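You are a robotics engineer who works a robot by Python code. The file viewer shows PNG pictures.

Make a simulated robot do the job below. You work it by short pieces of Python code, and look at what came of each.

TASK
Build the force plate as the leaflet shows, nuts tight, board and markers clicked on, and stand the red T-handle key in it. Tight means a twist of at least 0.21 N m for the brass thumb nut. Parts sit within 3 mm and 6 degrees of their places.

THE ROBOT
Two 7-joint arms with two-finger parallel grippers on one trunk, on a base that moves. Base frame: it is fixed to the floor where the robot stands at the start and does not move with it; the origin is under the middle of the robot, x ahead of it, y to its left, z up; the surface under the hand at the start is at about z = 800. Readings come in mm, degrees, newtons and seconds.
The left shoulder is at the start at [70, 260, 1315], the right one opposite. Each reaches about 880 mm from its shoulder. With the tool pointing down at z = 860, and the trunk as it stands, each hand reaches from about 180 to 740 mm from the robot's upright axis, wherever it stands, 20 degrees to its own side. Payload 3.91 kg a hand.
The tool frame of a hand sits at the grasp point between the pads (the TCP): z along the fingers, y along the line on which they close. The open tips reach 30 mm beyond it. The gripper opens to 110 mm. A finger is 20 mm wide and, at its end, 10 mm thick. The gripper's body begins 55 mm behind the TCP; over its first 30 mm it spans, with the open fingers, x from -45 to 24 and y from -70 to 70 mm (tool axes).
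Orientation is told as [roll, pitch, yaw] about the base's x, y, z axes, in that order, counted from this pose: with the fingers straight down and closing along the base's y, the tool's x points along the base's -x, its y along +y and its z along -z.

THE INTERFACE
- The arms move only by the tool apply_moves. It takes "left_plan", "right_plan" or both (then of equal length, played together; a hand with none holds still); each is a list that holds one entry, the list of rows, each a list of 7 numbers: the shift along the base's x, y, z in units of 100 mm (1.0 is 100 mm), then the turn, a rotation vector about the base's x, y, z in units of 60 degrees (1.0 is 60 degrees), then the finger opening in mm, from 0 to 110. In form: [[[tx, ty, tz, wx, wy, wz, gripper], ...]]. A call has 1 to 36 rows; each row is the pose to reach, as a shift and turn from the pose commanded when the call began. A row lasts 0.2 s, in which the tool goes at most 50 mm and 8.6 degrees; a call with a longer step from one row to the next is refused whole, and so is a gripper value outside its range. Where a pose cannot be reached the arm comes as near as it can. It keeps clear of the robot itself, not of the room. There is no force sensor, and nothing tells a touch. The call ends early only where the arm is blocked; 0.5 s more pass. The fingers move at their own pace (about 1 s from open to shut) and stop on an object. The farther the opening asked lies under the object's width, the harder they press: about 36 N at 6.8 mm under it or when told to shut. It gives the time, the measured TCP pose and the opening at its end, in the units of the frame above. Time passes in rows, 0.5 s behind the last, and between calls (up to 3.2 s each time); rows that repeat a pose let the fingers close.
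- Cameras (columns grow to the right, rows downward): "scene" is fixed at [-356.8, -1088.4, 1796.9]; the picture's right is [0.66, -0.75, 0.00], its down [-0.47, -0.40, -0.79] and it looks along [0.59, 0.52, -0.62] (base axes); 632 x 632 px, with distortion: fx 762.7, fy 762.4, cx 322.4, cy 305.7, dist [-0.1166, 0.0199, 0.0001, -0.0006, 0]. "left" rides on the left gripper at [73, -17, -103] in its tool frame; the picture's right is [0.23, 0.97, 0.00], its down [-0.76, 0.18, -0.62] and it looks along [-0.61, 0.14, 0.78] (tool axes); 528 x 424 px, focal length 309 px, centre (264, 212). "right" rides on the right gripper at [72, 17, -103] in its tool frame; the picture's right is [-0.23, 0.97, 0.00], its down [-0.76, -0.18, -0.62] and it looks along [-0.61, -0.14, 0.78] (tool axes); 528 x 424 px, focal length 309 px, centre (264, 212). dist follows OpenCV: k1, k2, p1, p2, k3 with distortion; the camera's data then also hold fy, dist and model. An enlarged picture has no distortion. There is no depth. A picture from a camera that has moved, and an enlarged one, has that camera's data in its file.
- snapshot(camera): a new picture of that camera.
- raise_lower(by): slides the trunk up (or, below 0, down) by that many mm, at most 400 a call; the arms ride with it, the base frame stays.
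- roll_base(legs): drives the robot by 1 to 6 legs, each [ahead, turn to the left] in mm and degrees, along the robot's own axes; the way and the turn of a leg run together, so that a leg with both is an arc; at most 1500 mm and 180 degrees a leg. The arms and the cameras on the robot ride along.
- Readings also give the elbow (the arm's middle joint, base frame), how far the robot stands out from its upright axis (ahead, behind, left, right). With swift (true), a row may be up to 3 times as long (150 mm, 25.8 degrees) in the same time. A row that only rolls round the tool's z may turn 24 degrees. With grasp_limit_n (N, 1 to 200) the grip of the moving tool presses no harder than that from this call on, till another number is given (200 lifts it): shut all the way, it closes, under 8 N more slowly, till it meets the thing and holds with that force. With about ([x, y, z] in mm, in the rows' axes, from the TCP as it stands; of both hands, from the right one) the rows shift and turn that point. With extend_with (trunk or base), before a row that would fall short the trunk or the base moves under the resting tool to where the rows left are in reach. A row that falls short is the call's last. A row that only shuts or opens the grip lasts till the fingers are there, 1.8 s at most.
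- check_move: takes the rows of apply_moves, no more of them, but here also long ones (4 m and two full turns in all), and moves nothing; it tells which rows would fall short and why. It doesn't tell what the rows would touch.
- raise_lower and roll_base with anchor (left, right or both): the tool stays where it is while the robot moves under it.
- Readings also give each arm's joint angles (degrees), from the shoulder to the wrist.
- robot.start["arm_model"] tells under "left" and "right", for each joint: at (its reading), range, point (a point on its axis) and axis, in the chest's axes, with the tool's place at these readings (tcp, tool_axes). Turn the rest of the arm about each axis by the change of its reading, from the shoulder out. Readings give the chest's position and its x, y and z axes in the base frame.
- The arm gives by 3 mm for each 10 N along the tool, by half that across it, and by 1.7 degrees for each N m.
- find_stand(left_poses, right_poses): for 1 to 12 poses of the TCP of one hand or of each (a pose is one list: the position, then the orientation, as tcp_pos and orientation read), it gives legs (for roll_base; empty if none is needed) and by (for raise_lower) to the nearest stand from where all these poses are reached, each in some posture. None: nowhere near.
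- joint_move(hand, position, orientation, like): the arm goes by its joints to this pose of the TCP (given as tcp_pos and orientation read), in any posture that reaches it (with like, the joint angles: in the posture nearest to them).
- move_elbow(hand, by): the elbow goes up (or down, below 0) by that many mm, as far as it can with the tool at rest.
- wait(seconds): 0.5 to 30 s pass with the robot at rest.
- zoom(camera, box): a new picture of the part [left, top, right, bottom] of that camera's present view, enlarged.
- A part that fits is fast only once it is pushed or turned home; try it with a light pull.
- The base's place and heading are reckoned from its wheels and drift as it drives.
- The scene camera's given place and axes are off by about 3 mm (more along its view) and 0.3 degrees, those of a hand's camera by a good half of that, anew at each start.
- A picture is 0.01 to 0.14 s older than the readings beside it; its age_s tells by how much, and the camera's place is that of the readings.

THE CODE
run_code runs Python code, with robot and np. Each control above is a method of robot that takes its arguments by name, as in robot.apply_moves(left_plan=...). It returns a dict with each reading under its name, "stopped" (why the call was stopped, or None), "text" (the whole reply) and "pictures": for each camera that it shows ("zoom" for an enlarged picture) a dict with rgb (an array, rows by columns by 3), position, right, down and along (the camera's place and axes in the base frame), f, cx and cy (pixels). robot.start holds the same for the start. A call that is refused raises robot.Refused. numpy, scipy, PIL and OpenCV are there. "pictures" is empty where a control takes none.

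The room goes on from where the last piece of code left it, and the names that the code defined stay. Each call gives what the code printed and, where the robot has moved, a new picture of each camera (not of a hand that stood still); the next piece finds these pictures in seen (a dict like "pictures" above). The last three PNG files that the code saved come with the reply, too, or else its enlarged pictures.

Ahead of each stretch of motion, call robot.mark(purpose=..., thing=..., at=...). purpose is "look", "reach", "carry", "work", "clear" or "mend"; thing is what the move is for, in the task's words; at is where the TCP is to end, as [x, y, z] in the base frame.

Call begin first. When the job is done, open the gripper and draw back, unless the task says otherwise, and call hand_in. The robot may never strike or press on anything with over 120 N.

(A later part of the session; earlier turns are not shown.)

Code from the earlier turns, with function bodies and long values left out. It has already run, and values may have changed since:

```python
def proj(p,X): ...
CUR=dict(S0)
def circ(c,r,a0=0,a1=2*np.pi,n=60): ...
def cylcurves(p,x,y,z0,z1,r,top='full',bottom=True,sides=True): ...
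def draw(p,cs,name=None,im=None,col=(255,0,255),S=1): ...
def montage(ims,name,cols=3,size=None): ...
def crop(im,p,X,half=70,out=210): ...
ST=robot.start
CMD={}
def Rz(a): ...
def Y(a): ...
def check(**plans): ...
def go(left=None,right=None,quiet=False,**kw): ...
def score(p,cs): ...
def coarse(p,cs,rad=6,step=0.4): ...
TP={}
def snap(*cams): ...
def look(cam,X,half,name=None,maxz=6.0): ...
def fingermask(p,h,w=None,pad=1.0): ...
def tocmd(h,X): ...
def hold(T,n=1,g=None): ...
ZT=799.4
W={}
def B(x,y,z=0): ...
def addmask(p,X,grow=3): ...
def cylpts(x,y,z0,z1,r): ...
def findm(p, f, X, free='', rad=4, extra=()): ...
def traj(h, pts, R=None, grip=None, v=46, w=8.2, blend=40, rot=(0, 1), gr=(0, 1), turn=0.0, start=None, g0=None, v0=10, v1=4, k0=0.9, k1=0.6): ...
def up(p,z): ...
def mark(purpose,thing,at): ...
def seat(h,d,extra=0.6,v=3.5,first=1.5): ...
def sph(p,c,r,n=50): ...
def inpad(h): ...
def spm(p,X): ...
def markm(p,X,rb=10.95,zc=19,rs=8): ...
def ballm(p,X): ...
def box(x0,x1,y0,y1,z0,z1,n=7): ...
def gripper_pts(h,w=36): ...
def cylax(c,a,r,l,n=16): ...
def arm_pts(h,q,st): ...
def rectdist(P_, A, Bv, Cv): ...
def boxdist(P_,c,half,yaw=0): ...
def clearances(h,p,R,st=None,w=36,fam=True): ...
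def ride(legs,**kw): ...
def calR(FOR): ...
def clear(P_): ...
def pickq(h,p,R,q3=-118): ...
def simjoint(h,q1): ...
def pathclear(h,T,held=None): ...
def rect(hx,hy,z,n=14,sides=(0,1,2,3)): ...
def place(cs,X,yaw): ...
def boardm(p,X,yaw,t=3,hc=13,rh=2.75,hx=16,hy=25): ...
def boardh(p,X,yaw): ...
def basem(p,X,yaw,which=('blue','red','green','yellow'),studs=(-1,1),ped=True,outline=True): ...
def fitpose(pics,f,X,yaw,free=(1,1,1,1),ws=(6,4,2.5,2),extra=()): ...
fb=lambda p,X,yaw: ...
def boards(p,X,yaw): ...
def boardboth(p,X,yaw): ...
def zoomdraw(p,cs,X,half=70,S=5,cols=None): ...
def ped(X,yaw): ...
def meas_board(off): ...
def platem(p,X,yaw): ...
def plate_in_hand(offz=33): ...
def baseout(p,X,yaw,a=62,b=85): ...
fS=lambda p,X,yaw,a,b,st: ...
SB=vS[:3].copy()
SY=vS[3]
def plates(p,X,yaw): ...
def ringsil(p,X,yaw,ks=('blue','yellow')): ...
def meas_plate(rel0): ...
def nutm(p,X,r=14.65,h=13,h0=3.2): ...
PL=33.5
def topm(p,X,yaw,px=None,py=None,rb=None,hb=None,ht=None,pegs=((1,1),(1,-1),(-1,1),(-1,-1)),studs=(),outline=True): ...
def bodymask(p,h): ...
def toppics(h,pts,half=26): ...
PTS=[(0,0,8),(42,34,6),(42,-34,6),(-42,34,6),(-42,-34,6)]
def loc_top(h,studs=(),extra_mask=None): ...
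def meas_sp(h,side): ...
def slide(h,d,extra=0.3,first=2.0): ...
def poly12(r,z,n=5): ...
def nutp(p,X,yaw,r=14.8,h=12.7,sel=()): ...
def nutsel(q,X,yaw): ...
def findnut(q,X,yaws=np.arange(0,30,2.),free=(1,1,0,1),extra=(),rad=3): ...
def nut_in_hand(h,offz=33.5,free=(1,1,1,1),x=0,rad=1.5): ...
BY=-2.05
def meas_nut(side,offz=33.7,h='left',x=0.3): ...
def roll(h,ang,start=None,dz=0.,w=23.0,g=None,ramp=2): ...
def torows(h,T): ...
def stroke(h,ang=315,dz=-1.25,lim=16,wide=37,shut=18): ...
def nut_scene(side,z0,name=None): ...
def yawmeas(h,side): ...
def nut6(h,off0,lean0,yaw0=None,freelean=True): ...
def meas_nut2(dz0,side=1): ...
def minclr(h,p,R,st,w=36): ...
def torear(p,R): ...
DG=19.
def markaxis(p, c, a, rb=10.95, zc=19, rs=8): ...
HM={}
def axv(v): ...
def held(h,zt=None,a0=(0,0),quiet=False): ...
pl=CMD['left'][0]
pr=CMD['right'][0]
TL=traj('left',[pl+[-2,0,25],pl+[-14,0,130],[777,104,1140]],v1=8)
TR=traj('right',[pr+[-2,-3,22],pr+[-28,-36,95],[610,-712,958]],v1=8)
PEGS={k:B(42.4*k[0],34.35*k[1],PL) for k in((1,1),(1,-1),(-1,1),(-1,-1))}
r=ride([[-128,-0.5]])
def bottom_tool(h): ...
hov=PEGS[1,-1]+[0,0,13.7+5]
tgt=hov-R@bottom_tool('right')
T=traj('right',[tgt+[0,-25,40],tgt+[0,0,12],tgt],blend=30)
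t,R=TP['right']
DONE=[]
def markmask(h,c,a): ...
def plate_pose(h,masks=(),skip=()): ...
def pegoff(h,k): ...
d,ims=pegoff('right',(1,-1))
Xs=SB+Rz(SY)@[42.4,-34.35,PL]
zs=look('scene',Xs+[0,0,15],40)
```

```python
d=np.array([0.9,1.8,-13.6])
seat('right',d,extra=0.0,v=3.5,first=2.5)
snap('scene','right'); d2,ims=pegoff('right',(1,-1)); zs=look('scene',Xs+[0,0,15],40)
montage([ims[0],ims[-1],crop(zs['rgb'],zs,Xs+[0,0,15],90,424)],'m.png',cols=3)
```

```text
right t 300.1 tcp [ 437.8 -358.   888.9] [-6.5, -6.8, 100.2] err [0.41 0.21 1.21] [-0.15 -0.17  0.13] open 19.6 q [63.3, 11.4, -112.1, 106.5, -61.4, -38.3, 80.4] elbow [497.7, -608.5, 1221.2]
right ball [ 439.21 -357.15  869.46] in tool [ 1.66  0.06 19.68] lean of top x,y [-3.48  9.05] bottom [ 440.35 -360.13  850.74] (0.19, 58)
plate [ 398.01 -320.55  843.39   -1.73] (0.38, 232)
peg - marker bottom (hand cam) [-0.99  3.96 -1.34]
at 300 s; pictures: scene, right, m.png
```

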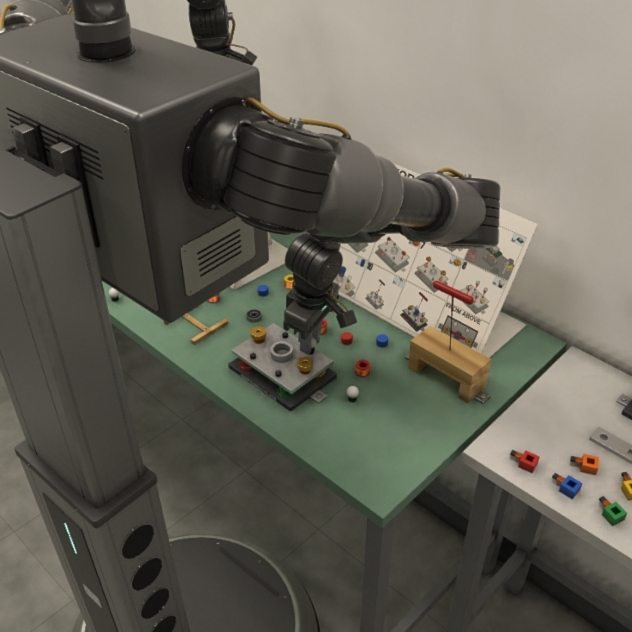

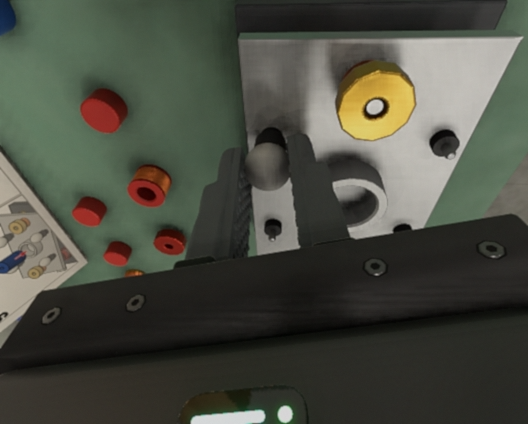

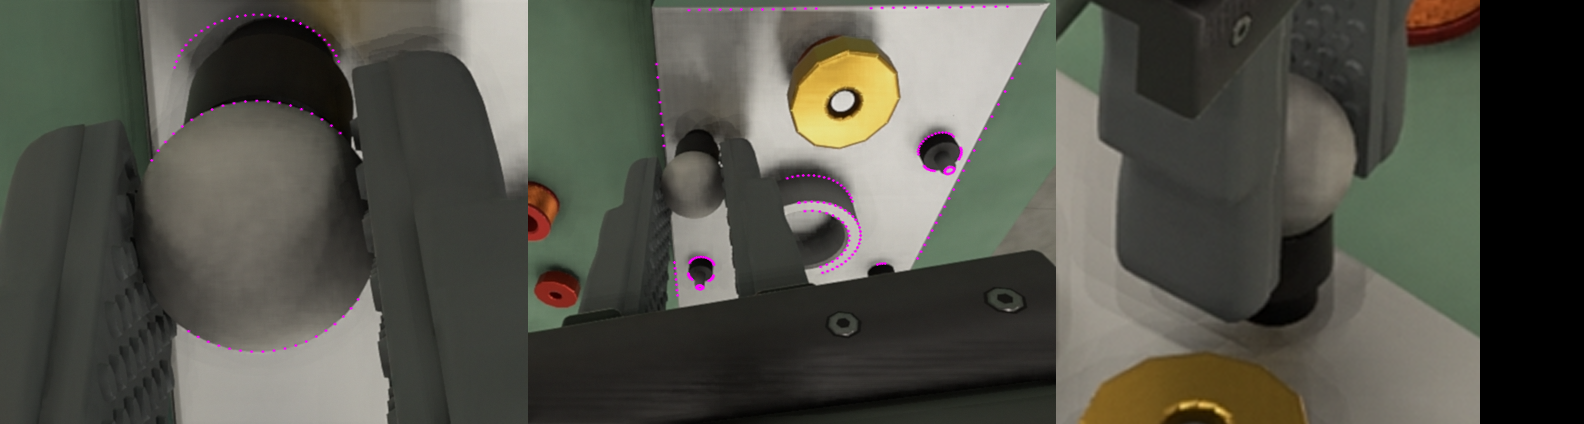

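```python
def ballh(h,k,quiet=False):
    snap(h); c,a,i=held(h,quiet=True); t,R=TP[h]
    import io,contextlib
    with contextlib.redirect_stdout(io.StringIO()): vt,ims=plate_pose(h,[markmask(h,c,np.array([0,0,1.]))])
    pg=vt[:3]+Rz(vt[3])@[42.4*k[0],34.35*k[1],0]
    print('ball - peg foot',c-pg,'ball in tool',R.T@(c-t),'tcp-cmd',t-CMD[h][0],'plate',vt); return c-pg,i,ims[-1]
mark('work','white marker',CMD['right'][0]-[0,0,1])
p0=CMD['right'][0].copy()
go(right=traj('right',[p0+[0,0.4,-5.5]],v=2.5,v0=2.5,v1=2))
r_=ballh('right',(1,-1)); snap('scene'); zs2=look('scene',Xs+[0,0,15],40)
montage([r_[1],crop(zs['rgb'],zs,Xs+[0,0,15],90,424),crop(zs2['rgb'],zs2,Xs+[0,0,15],90,424)],'m.png',cols=3)
```

```text
right t 301.0 tcp [ 437.7 -358.   888.8] [-6.6, -7.0, 100.2] err [ 0.31 -0.19  6.61] [ 0.07 -0.23  0.12] open 19.7 q [63.3, 11.3, -112.0, 106.4, -61.5, -38.4, 80.4] elbow [497.7, -608.5, 1221.2]
ball - peg foot [-0.12 -0.95 25.95] ball in tool [ 1.67  0.02 19.65] tcp-cmd [ 0.14 -0.46  7.31] plate [ 398.34 -320.62  843.97   -1.73]
at 301 s; pictures: scene, m.png
```

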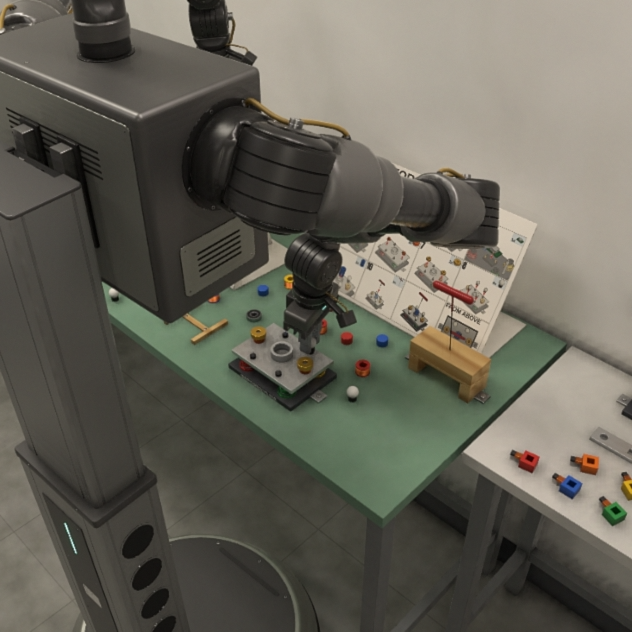

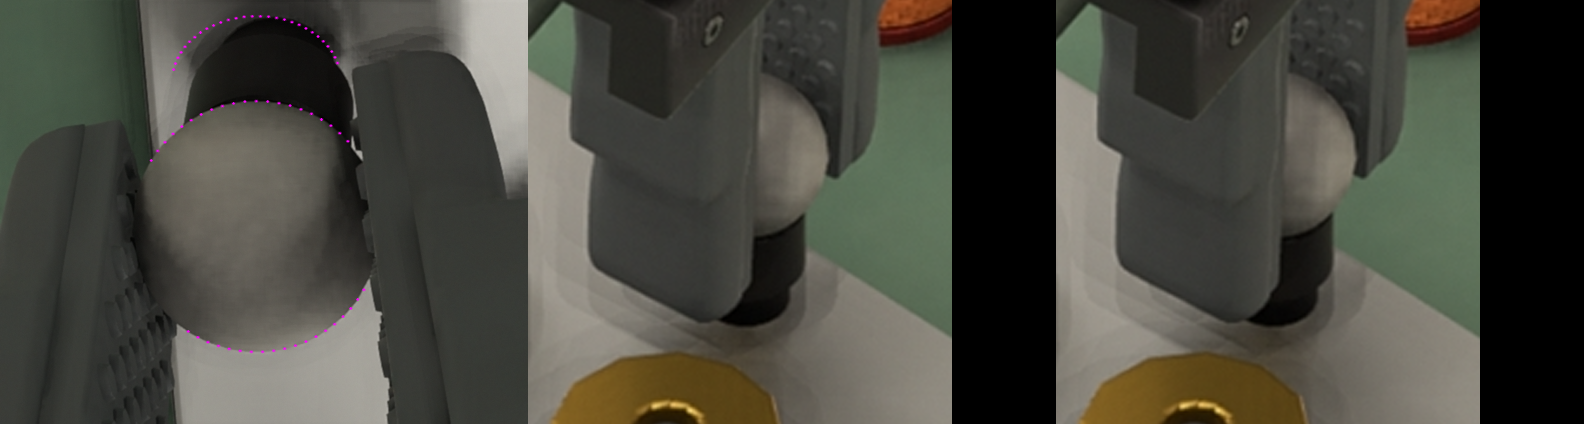

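```python
zn=888.6
p0=CMD['right'][0].copy()
go(right=traj('right',[up(p0,zn+1.7)],v=4,v0=4,v1=2))
r_=ballh('right',(1,-1)); snap('scene'); zs3=look('scene',Xs+[0,0,15],40)
montage([r_[1],crop(zs2['rgb'],zs2,Xs+[0,0,15],90,424),crop(zs3['rgb'],zs3,Xs+[0,0,15],90,424)],'m.png',cols=3)
```

```text
right t 301.8 tcp [ 437.8 -358.   888.9] [-6.5, -7.0, 100.3] err [ 0.41 -0.19 -1.4 ] [ 0.05 -0.13  0.23] open 19.6 q [63.3, 11.3, -112.0, 106.7, -61.8, -38.5, 80.8] elbow [502.4, -611.9, 1220.7]
ball - peg foot [-0.06 -0.93 25.97] ball in tool [ 1.68  0.07 19.61] tcp-cmd [ 0.24 -0.44 -0.74] plate [ 398.29 -320.67  844.04   -1.7 ]
at 302 s; pictures: scene, m.png
```

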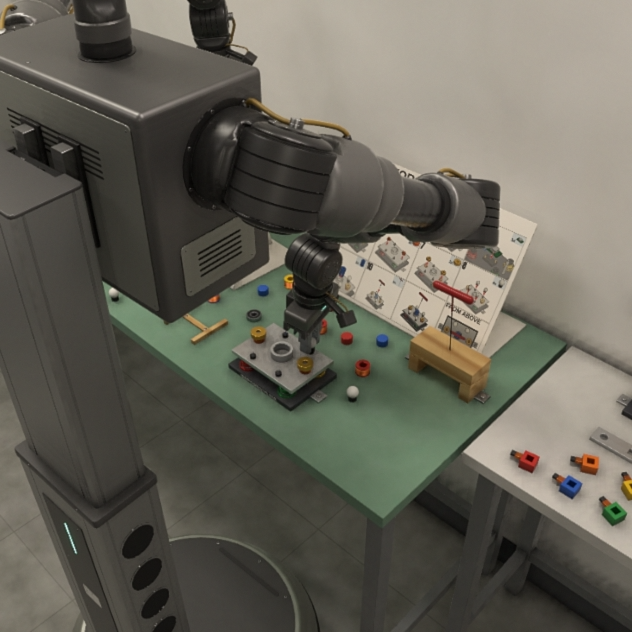

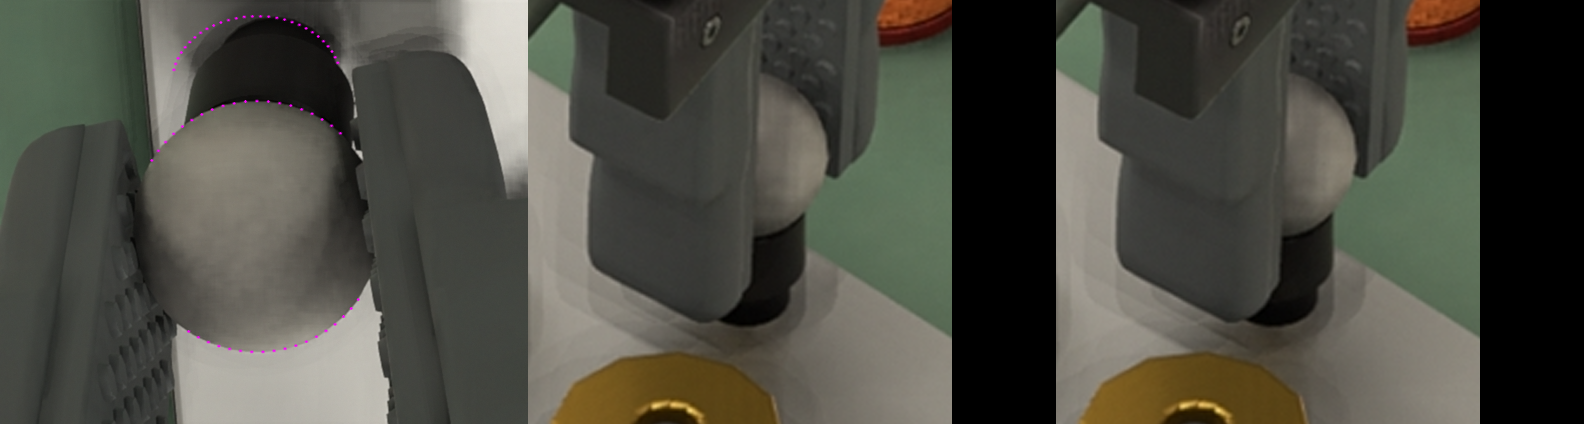

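```python
p0=CMD['right'][0].copy()
go(right=[(p0+[0,0,1.2],CMD['right'][1],10.)])
r_=ballh('right',(1,-1))
```

```text
right t 302.1 tcp [ 437.8 -358.   888.9] [-6.6, -7.0, 100.3] err [ 0.41 -0.19 -2.6 ] [ 0.07 -0.23  0.22] open 19.6 q [63.3, 11.3, -112.0, 106.7, -61.8, -38.5, 80.8] elbow [502.4, -611.9, 1220.7]
ball - peg foot [-0.08 -0.93 25.92] ball in tool [ 1.66  0.05 19.63] tcp-cmd [ 0.22 -0.48 -1.93] plate [ 398.31 -320.7   844.09   -1.68]
at 302 s; pictures: scene, 930_zoom.png, 931_zoom.png, 932_zoom.png
```

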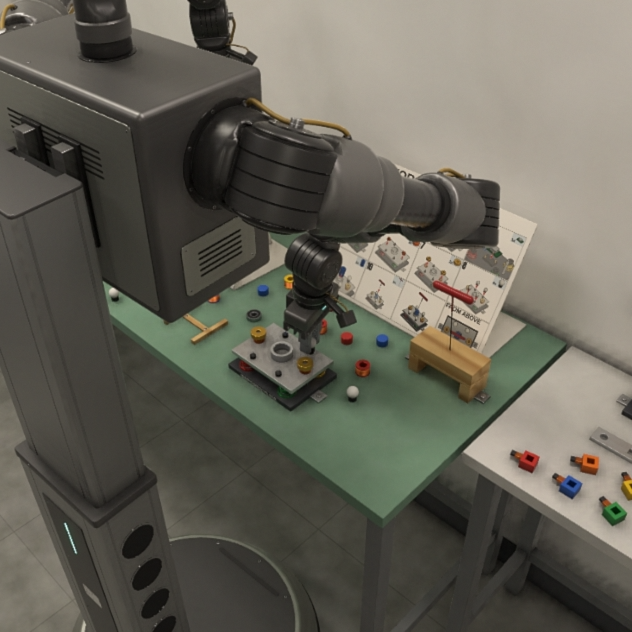

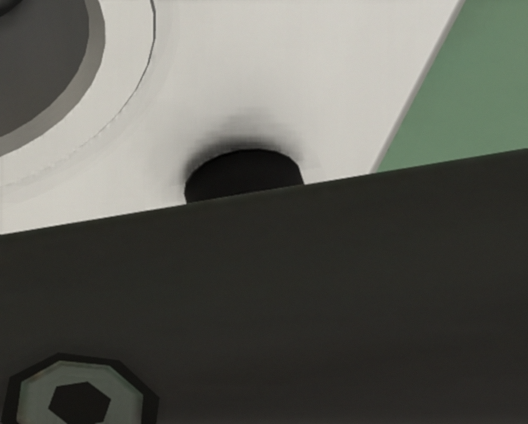

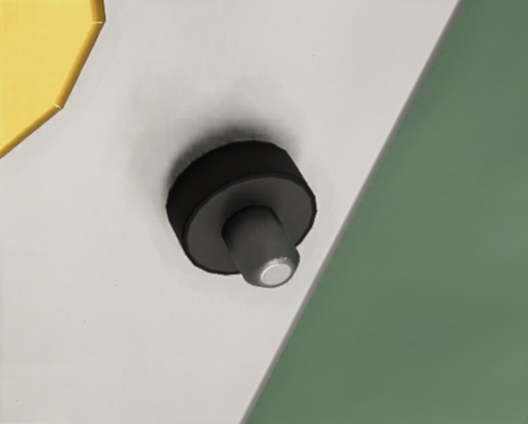

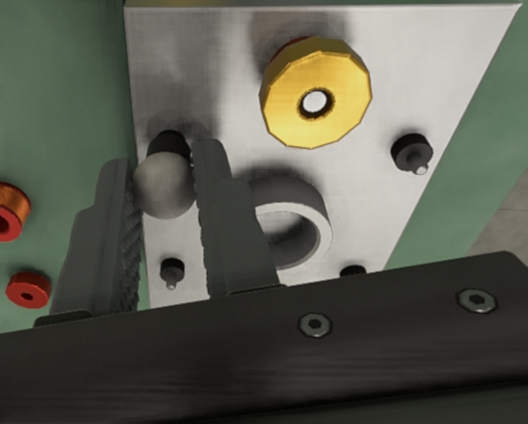

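```python
DONE.append((1,-1))
OFFR=np.array([0.5,1.3,0.])
pr=CMD['right'][0].copy(); Rr0=CMD['right'][1]
R2=Y(95); h2=W['m2']+[0,0,19+DG+16]
T0=[(pr+[0,0,-2.4],Rr0,10.),(pr+[0,0,-2.4],Rr0,33.)]+[(pr+[0,0,-2.4],Rr0,33.)]
TR=traj('right',[pr-Rr0[:,2]*42,h2+[0,10,75],h2],R=R2,grip=38,start=T0[-1],rot=(0.2,0.8),gr=(0.25,0.6),blend=25)
Rl=Rz(178-91.4)@CMD['left'][1]; hov=PEGS[1,1]+[0,0,13.7+5]; tgt=hov-Rl@bottom_tool('left')
TL=traj('left',[[560,-40,1085],tgt+[8,22,55],tgt+[0,0,14],tgt],R=Rl,rot=(0.1,0.85),blend=30)
print(len(TR),pathclear('right',TR),len(TL),pathclear('left',TL)); print(check(left=TL)); print(check(right=T0+TR))
```

```text
8 {'motor': 267, 'force': 182, 'wall': 353, 'key': 92, 'stand': 88, 'table': 24} 17 {'motor': 41, 'force': 195, 'wall': 169, 'key': 191, 'stand': 188, 'table': 71}
left hand would fall short: row 14, 15, 16, 17 (row 14: the arm would meet the other arm; short by 12.0 mm and 0.0 degrees; the last pose is in reach with the trunk moved by -250.0 mm; with extend_with the robot looks for a place from which the rows are in reach)
every row is in reach
at 302 s; pictures: scene
```

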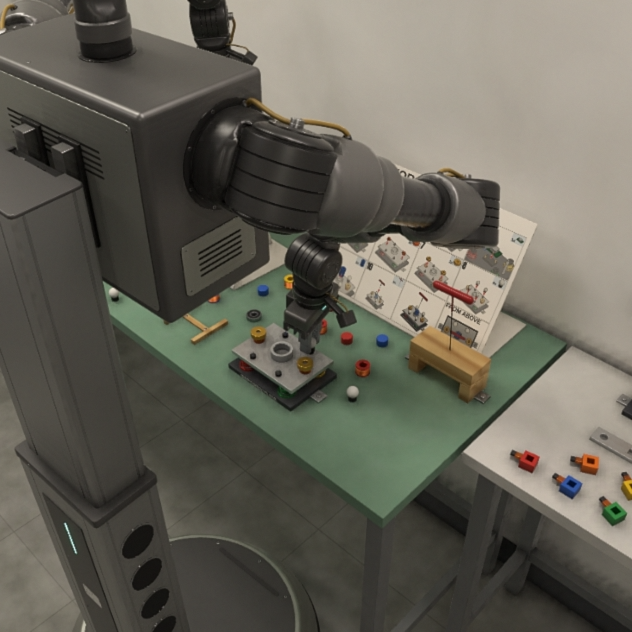

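```python
TRR=hold(T0+TR,len(TL)-len(T0+TR))
print(check(left=TL,right=TRR))
```

```text
every row is in reach
at 302 s; pictures: scene
```

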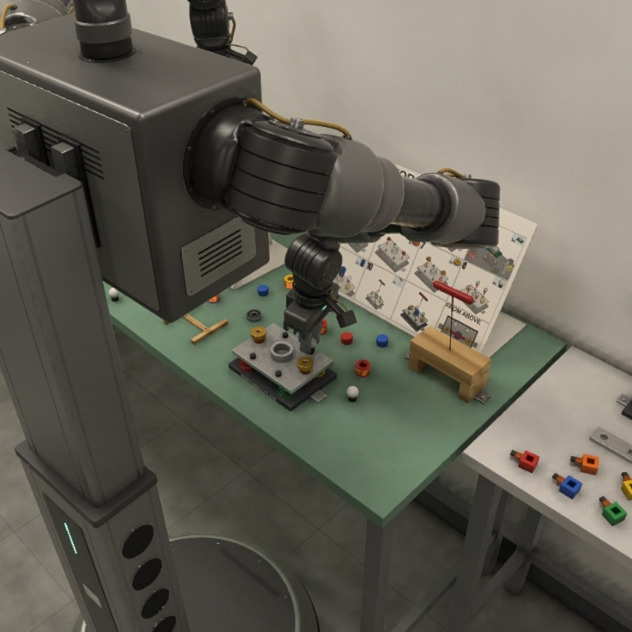

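```python
mark('clear','white marker',pr+[0,0,40])
go(right=T0[:2],quiet=True)
mark('carry','white marker',tgt-[0,0,12.7])
go(left=TL,right=TR)
snap('scene','left','right')
d,ims=pegoff('left',(1,1))
def markfind(h,k,rad=5):
    q=fingermask(look(h,W[k]+[0,0,15],28),h); X=W[k].copy(); X[:2]+=coarse(q,ballm(q,X),rad,0.3)
    X,e,i=findm(q,markm,X,'z',rad=0); t,R=TP[h]; print(k,X,e,'in tool',R.T@(X+[0,0,19]-t)); return X,i
X2,i2=markfind('right','m2')
Xs=SB+Rz(SY)@[42.4,34.35,PL]; zs=look('scene',Xs+[0,0,15],40)
montage(ims+[i2,crop(zs['rgb'],zs,Xs+[0,0,15],90,424)],'m.png',cols=3)
```

```text
left t 306.6 tcp [ 440.7 -290.8  901.1] [-4.2, 0.4, 177.9] err [ 0.11  0.78 -0.57] [ 0.19 -0.27 -0.01] open 19.7 q [72.3, -6.6, -120.0, 95.6, -68.3, -19.7, 10.6] elbow [510.6, -110.1, 1272.4]
right t 306.6 tcp [ 431.5 -467.7  851.5] [-0.1, 0.1, 95.2] err [ 0.6   0.07 -1.9 ] [-0.09 -0.11  0.2 ] open 37.9 q [62.1, 22.0, -116.0, 105.7, -60.4, -34.7, 76.3] elbow [482.1, -679.1, 1216.4]
left ball [ 440.75 -289.73  881.63] in tool [ 0.24  0.03 19.87] lean of top x,y [ 0.   -0.28] bottom [ 440.75 -289.64  862.63] (0.12, 72)
plate [ 401.97 -321.65  847.33   -1.78] (0.34, 110)
peg - marker bottom (hand cam) [ 4.66  1.01 -9.3 ]
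m2 [ 432.13 -466.24  800.12] (0.17, 58) in tool [-1.61 -0.89 33.05]
at 307 s; pictures: scene, right, left, m.png
```

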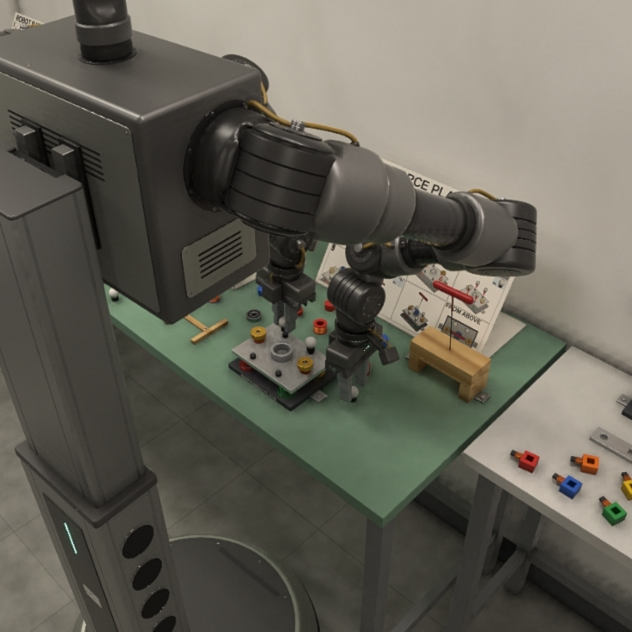

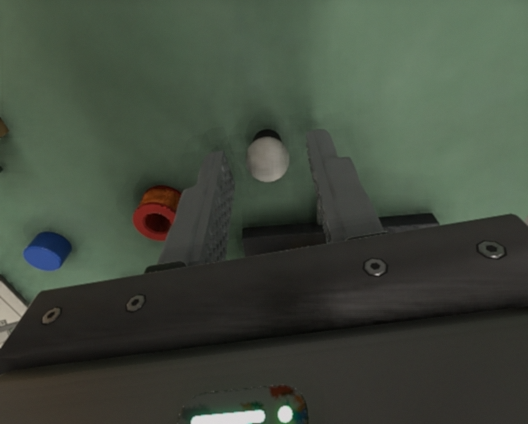

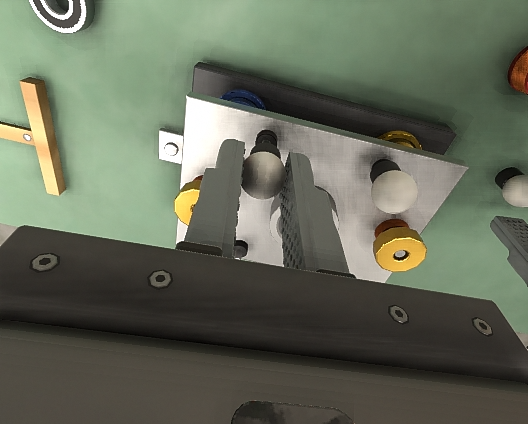

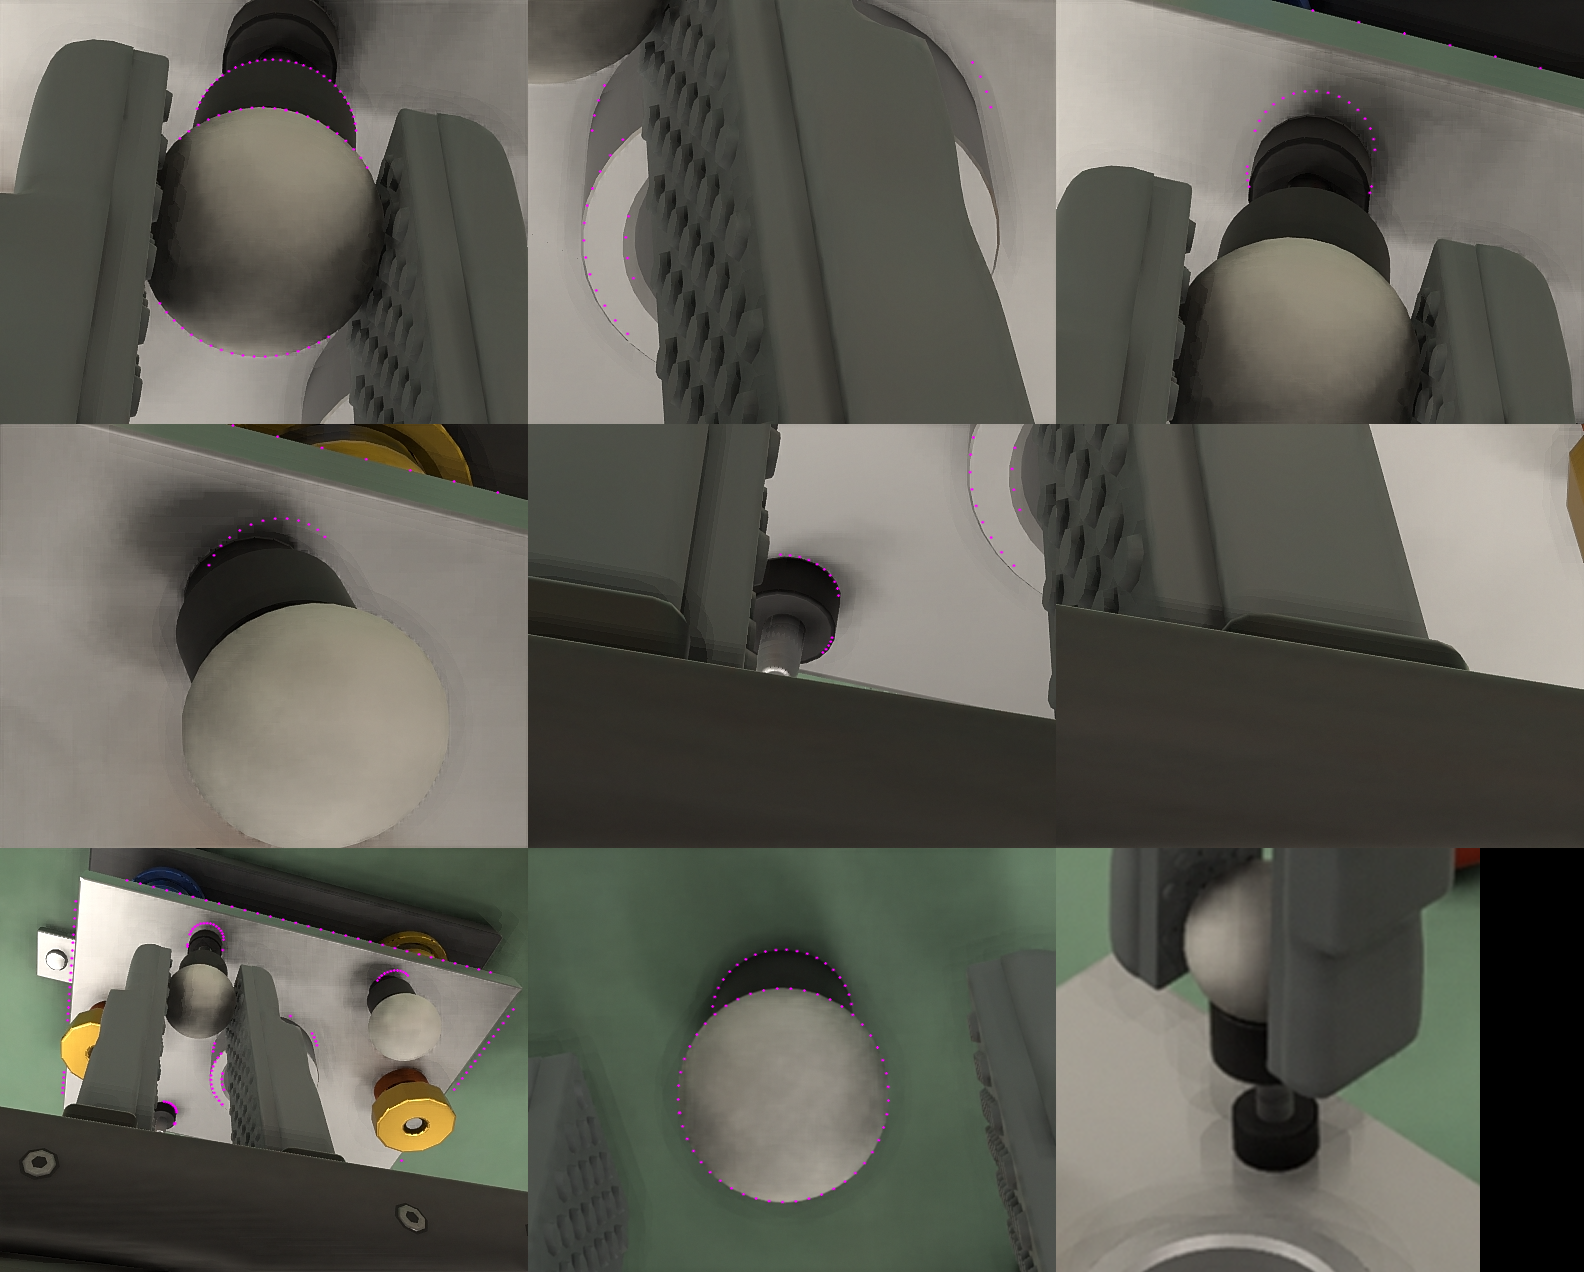

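```python
def platem(p,X,yaw):
    Rr=Rz(yaw); cs=cylcurves(p,X[0],X[1],X[2],X[2]+15.7,21,sides=False)+[circ(X+[0,0,15.9],16.8,n=40)]
    for k in PEGS:
        c=X+Rr@[k[0]*42.4,k[1]*34.35,0]; ph=np.arctan2(p['position'][1]-c[1],p['position'][0]-c[0])
        if k in DONE: cs+=[sph(p,c+[0,0,25],10.95,60)]
        else: cs+=[circ(c,6,ph-1.4,ph+1.4,24),circ(c+[0,0,5.8],6,ph+1.6,ph+2.4,8),circ(c+[0,0,5.8],6,ph-2.4,ph-1.6,8),circ(c+[0,0,13.7],1.45,n=14)]
    return cs
PX=np.r_[B(0,0,PL),-1.8]
def plate_pose(h,masks=(),free=(1,1,1,1),X0=None):
    pics=[]
    for X in [B(0,0,PL+8)]+[PEGS[k]+[0,0,25 if k in DONE else 6] for k in PEGS]:
        u=proj(CUR[h],X)[0]
        if -10<u[0]<538 and -10<u[1]<290: pics.append(bodymask(fingermask(look(h,X,28),h),h))
    for q in pics:
        for m_ in masks: addmask(q,m_,3)
    X0=PX[:3].copy() if X0 is None else X0; g=np.arange(-3.5,3.6,0.5); cs=[platem(q,X0,PX[3]) for q in pics]
    b=max((sum(score(q,[c+[a,b_,0] for c in c_]) for q,c_ in zip(pics,cs)),a,b_) for a in g for b_ in g); X0=X0+[b[1],b[2],0]
    vt,e,ims=fitpose(pics,platem,X0,PX[3],free,ws=(6,4,2.5,2)); print('plate',vt,e); return vt,ims
d,ims=pegoff('left',(1,1))
def scene_off(h,k,zb):
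    # sideways offset (along the scene picture's right) of the held ball and stem from the peg
    Xs=SB+Rz(SY)@[42.4*k[0],34.35*k[1],PL]; q=look('scene',Xs+[0,0,15],40)
    def pm(p,X): 
        ph=np.arctan2(p['position'][1]-X[1],p['position'][0]-X[0]); return [circ(X,6,ph-1.5,ph+1.5,30)]+cylcurves(p,X[0],X[1],X[2],X[2]+5.8,6)
    Xp,e,i=findm(q,pm,Xs,rad=2); return Xp,q,i
Xp,q,i=scene_off('left',(1,1),0); c,a,_=held('left',quiet=True); b=c-a*19
cc=Xp+[0,0,6]-d+a*19
i=draw(q,markaxis(q,cc,a)+[circ(Xp,6)])
montage(ims+[crop(i,q,Xp+[0,0,15],90,424)],'m.png',cols=3)
```

```text
left ball [ 440.75 -289.73  881.63] in tool [ 0.24  0.03 19.87] lean of top x,y [ 0.01 -0.25] bottom [ 440.75 -289.65  862.63] (0.12, 73)
plate [ 397.83 -322.11  843.19   -1.71] (0.29, 100)
peg - marker bottom (hand cam) [  0.49   0.6  -13.44]
at 307 s; pictures: m.png
```

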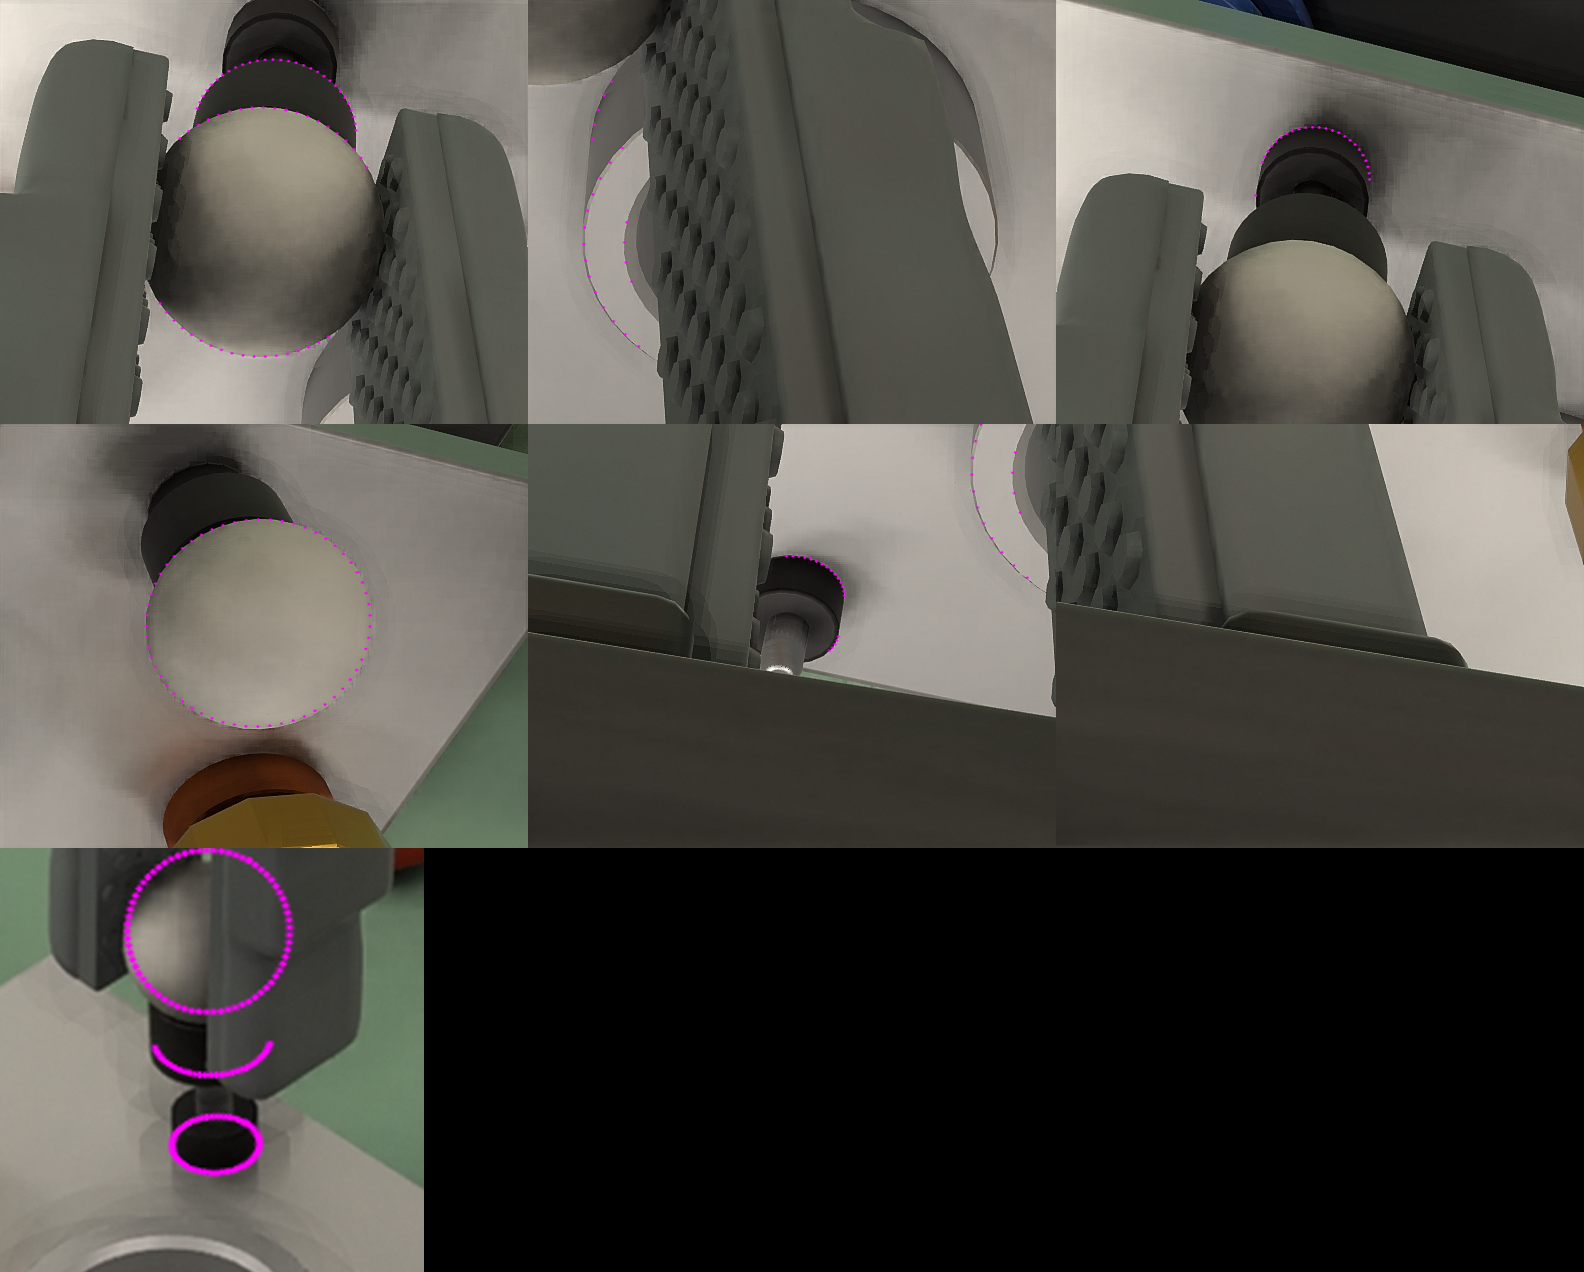

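```python
PX=np.r_[397.9,-322.0,844.2,-1.75]
def pegoff(h,k):
    c,a,i=held(h); vt,ims=plate_pose(h,[markmask(h,c,a)],free=(1,1,0,1))
    pg=vt[:3]+Rz(vt[3])@[42.4*k[0],34.35*k[1],0]; b=c-a*19
    print('peg - marker bottom (hand cam)',pg+[0,0,6]-b)
    return pg+[0,0,6]-b,[i]+ims
d,ims=pegoff('left',(1,1))
def pressT(h,d,extra=6.,first=2.5):
    p0=CMD[h][0]; return traj(h,[p0+[d[0],d[1],-first],p0+[d[0],d[1],d[2]-extra]],v=3.2,v0=3.2,v1=2,blend=1)
zn=CMD['left'][0][2]+d[2]; print('neutral',zn)
TL=pressT('left',d)
tg=tocmd('right',np.r_[X2[:2],ZT+0.3]+[0,0,19+DG]); TR=traj('right',[tg],v=8,v0=6,v1=3); TR=hold(TR,1); TR=hold(TR,5,10)
print(len(TL),len(TR))
mark('work','white marker',CMD['left'][0]+d)
go(left=TL,right=TR)
def ballh(h,k):
    snap(h); c,a,i=held(h,quiet=True); t,R=TP[h]
    import io,contextlib
    with contextlib.redirect_stdout(io.StringIO()): vt,ims=plate_pose(h,[markmask(h,c,np.array([0,0,1.]))],free=(1,1,0,1))
    pg=vt[:3]+Rz(vt[3])@[42.4*k[0],34.35*k[1],0]
    print('ball - peg foot',c-pg,'ball in tool',R.T@(c-t),'tcp-cmd',t-CMD[h][0],'plate',vt); return c-pg,i,ims[-1]
r_=ballh('left',(1,1)); snap('scene','right'); zs2=look('scene',Xs+[0,0,15],40)
c,a,i=held('right'); t,R=TP['right']; HM['right']=(R.T@(c-t),R.T@a)
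montage([r_[1],crop(zs2['rgb'],zs2,Xs+[0,0,15],90,424),i],'m.png',cols=3)
```

```text
left ball [ 440.75 -289.73  881.63] in tool [ 0.24  0.03 19.87] lean of top x,y [-0.   -0.27] bottom [ 440.75 -289.64  862.63] (0.11, 73)
plate [ 398.23 -322.05  844.2    -1.66] (0.47, 73)
peg - marker bottom (hand cam) [  0.86   0.69 -12.43]
neutral 889.2408979732905
6 9
left t 308.5 tcp [ 441.  -290.4  889.5] [-4.4, 0.3, 177.9] err [-0.45  0.48  6.26] [ 0.4  -0.18 -0.01] open 19.7 q [71.0, -6.7, -120.7, 93.4, -67.2, -20.1, 8.7] elbow [506.3, -110.7, 1265.5]
right t 308.5 tcp [ 431.4 -467.6  838.3] [-0.1, 0.2, 95.2] err [-0.3  -1.5  -0.63] [-0.19 -0.12  0.2 ] open 19.7 q [60.6, 21.7, -116.2, 103.0, -58.5, -34.7, 73.7] elbow [479.0, -676.9, 1209.4]
ball - peg foot [ 0.41 -0.44 25.49] ball in tool [ 0.26 -0.04 19.81] tcp-cmd [-0.62  0.76  6.2 ] plate [ 397.52 -321.44  844.2    -1.51]
right ball [ 431.14 -466.95  819.27] in tool [-0.47 -0.02 19.38] lean of top x,y [-0.16 -0.31] bottom [ 431.19 -466.85  800.27] (0.11, 67)
at 309 s; pictures: scene, right, left, m.png
```

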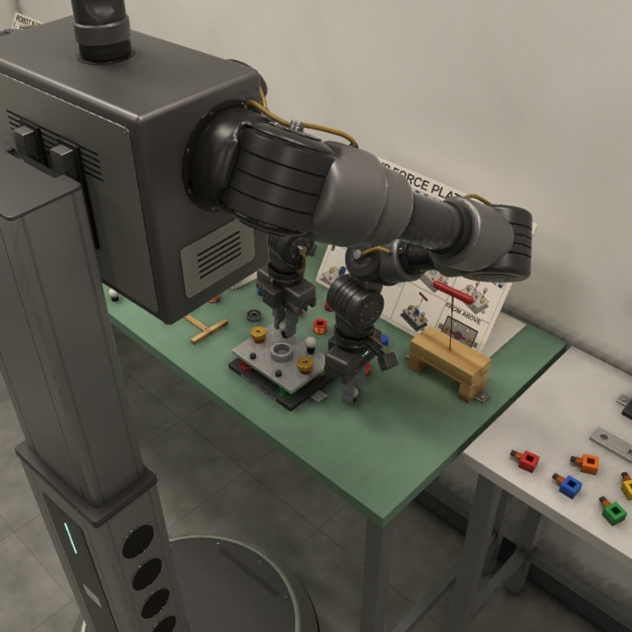

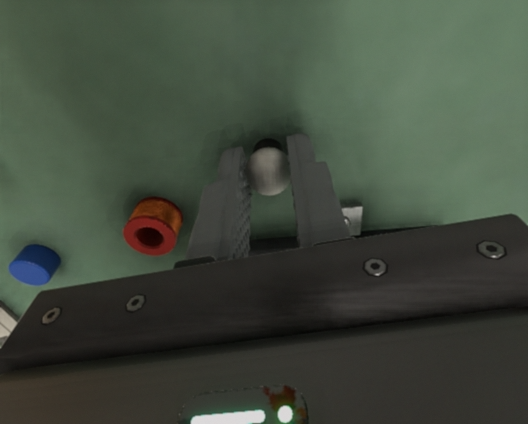

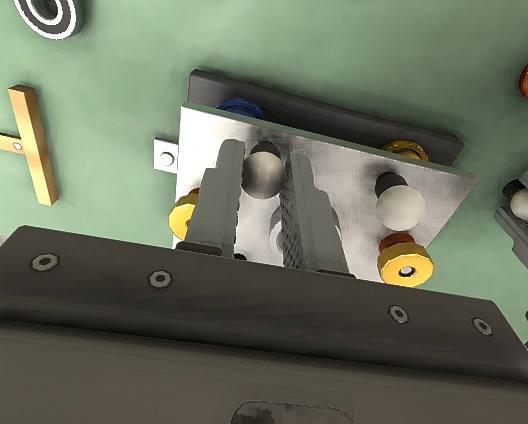

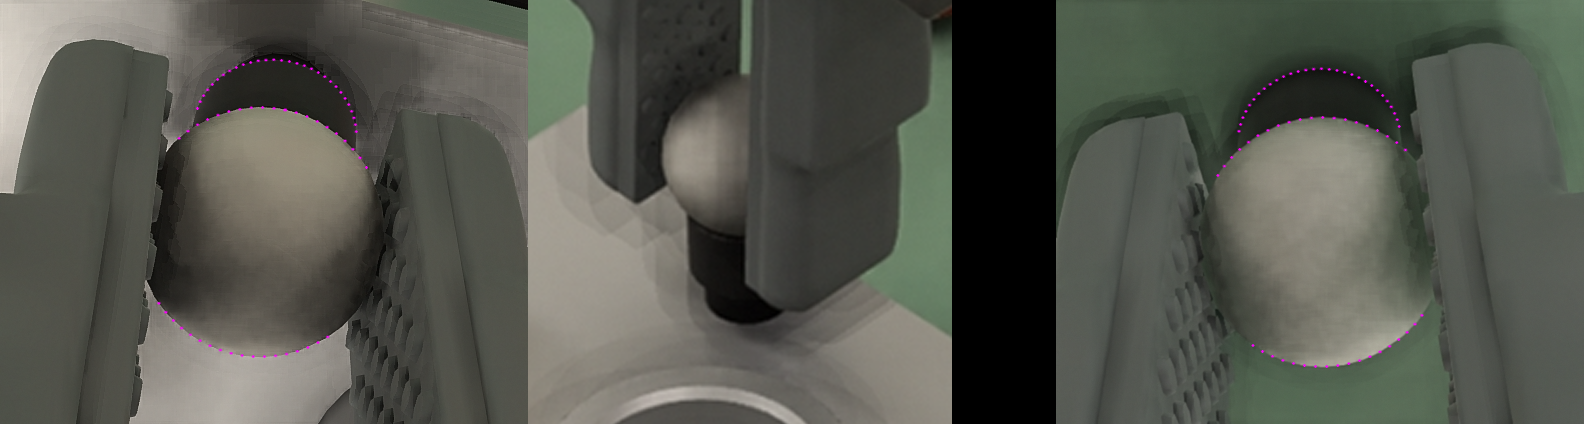

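```python
p0=CMD['left'][0].copy()
go(left=traj('left',[up(p0,892.6)],v=4,v0=4,v1=2))
r_=ballh('left',(1,1)); snap('scene'); zs3=look('scene',Xs+[0,0,15],40)
montage([r_[1],crop(zs2['rgb'],zs2,Xs+[0,0,15],90,424),crop(zs3['rgb'],zs3,Xs+[0,0,15],90,424)],'m.png',cols=3)
```

```text
left t 309.6 tcp [ 441.2 -290.7  892.8] [-4.0, 0.2, 177.9] err [-0.25  0.18  0.2 ] [ 0.   -0.06 -0.01] open 19.7 q [71.3, -6.5, -120.4, 94.1, -67.5, -20.1, 9.2] elbow [507.9, -113.2, 1262.0]
ball - peg foot [ 1.05 -0.38 29.22] ball in tool [ 0.23  0.03 19.87] tcp-cmd [-0.16  0.7   0.64] plate [ 397.17 -321.51  844.2    -1.72]
at 310 s; pictures: scene, left, m.png
```

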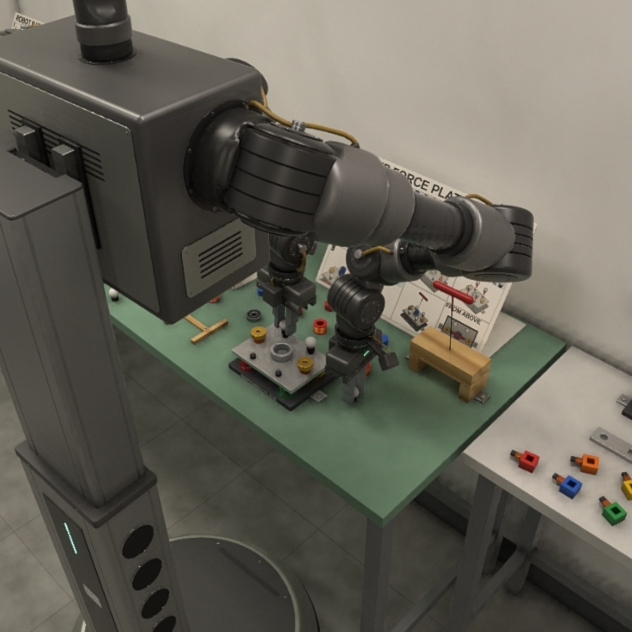

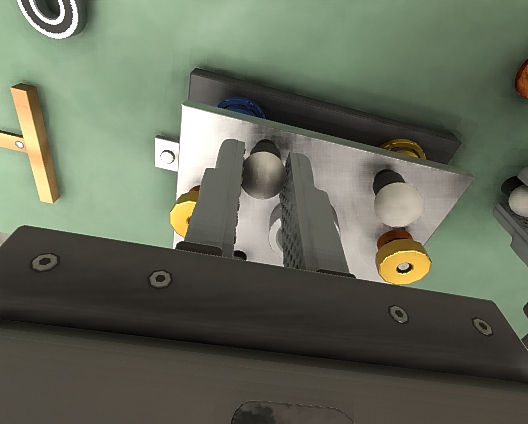

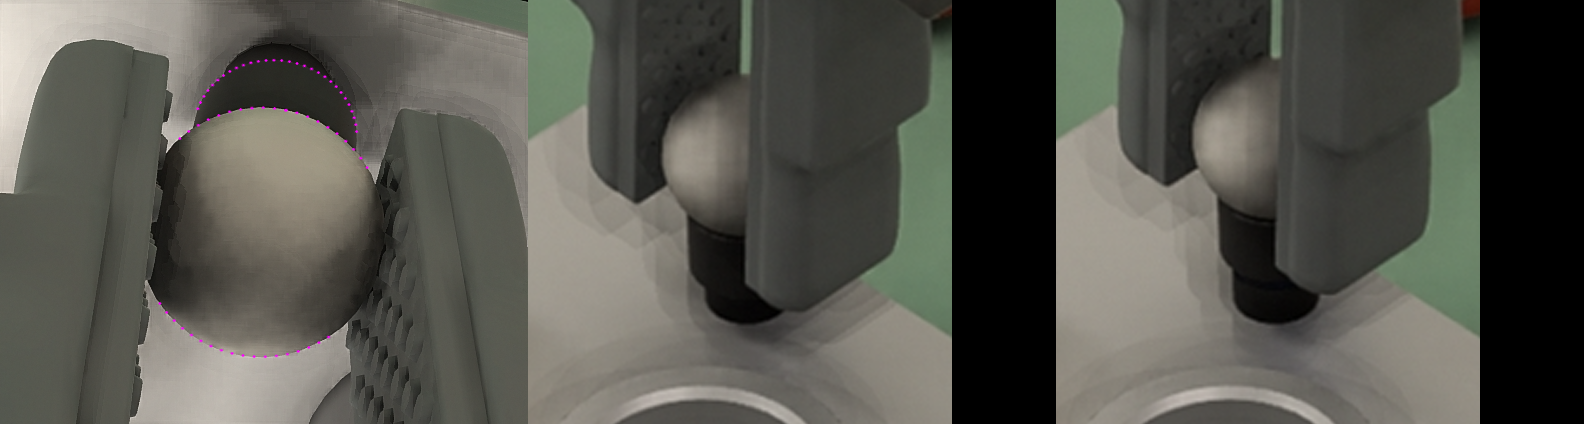

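```python
p0=CMD['left'][0].copy()
mark('mend','white marker',up(p0,889.5))
T=traj('left',[up(p0,901.0)],v=6,v0=5,v1=3); T=hold(T,1)
T+=traj('left',[up(p0,882.3)+[-0.1,0.1,0]],start=T[-1],v=3.2,v0=3.2,v1=2); T=hold(T,1)
go(left=T)
r_=ballh('left',(1,1)); snap('scene'); zs2=look('scene',Xs+[0,0,15],40)
p0=CMD['left'][0].copy(); zs_=ST['left_tcp_pos'][2]
mark('work','white marker',up(p0,889.5))
go(left=traj('left',[up(p0,zs_+1.5)],v=4,v0=4,v1=1.5))
r2=ballh('left',(1,1)); snap('scene'); zs3=look('scene',Xs+[0,0,15],40)
montage([r2[1],crop(zs2['rgb'],zs2,Xs+[0,0,15],90,424),crop(zs3['rgb'],zs3,Xs+[0,0,15],90,424)],'m.png',cols=3)
```

```text
left t 311.9 tcp [ 441.4 -291.5  890.2] [-4.2, 0.5, 177.9] err [ 0.05 -0.72  7.9 ] [ 0.19 -0.37 -0.01] open 19.7 q [71.3, -6.9, -121.4, 93.4, -66.5, -20.1, 8.9] elbow [506.3, -116.9, 1264.9]
ball - peg foot [ 0.47 -0.33 25.8 ] ball in tool [ 0.23 -0.01 19.86] tcp-cmd [-0.14 -0.35  7.5 ] plate [ 397.87 -322.48  844.2    -1.62]
left t 312.7 tcp [ 441.5 -291.4  890.2] [-4.3, 0.2, 177.9] err [ 0.15 -0.62 -1.5 ] [ 0.3  -0.07 -0.01] open 19.7 q [71.4, -6.8, -121.3, 93.8, -66.6, -20.0, 9.1] elbow [508.0, -112.9, 1266.5]
ball - peg foot [ 0.99 -0.01 26.46] ball in tool [ 0.22  0.02 19.86] tcp-cmd [-0.04  0.24 -1.24] plate [ 397.26 -322.21  844.2    -1.71]
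at 313 s; pictures: scene, left, m.png
```

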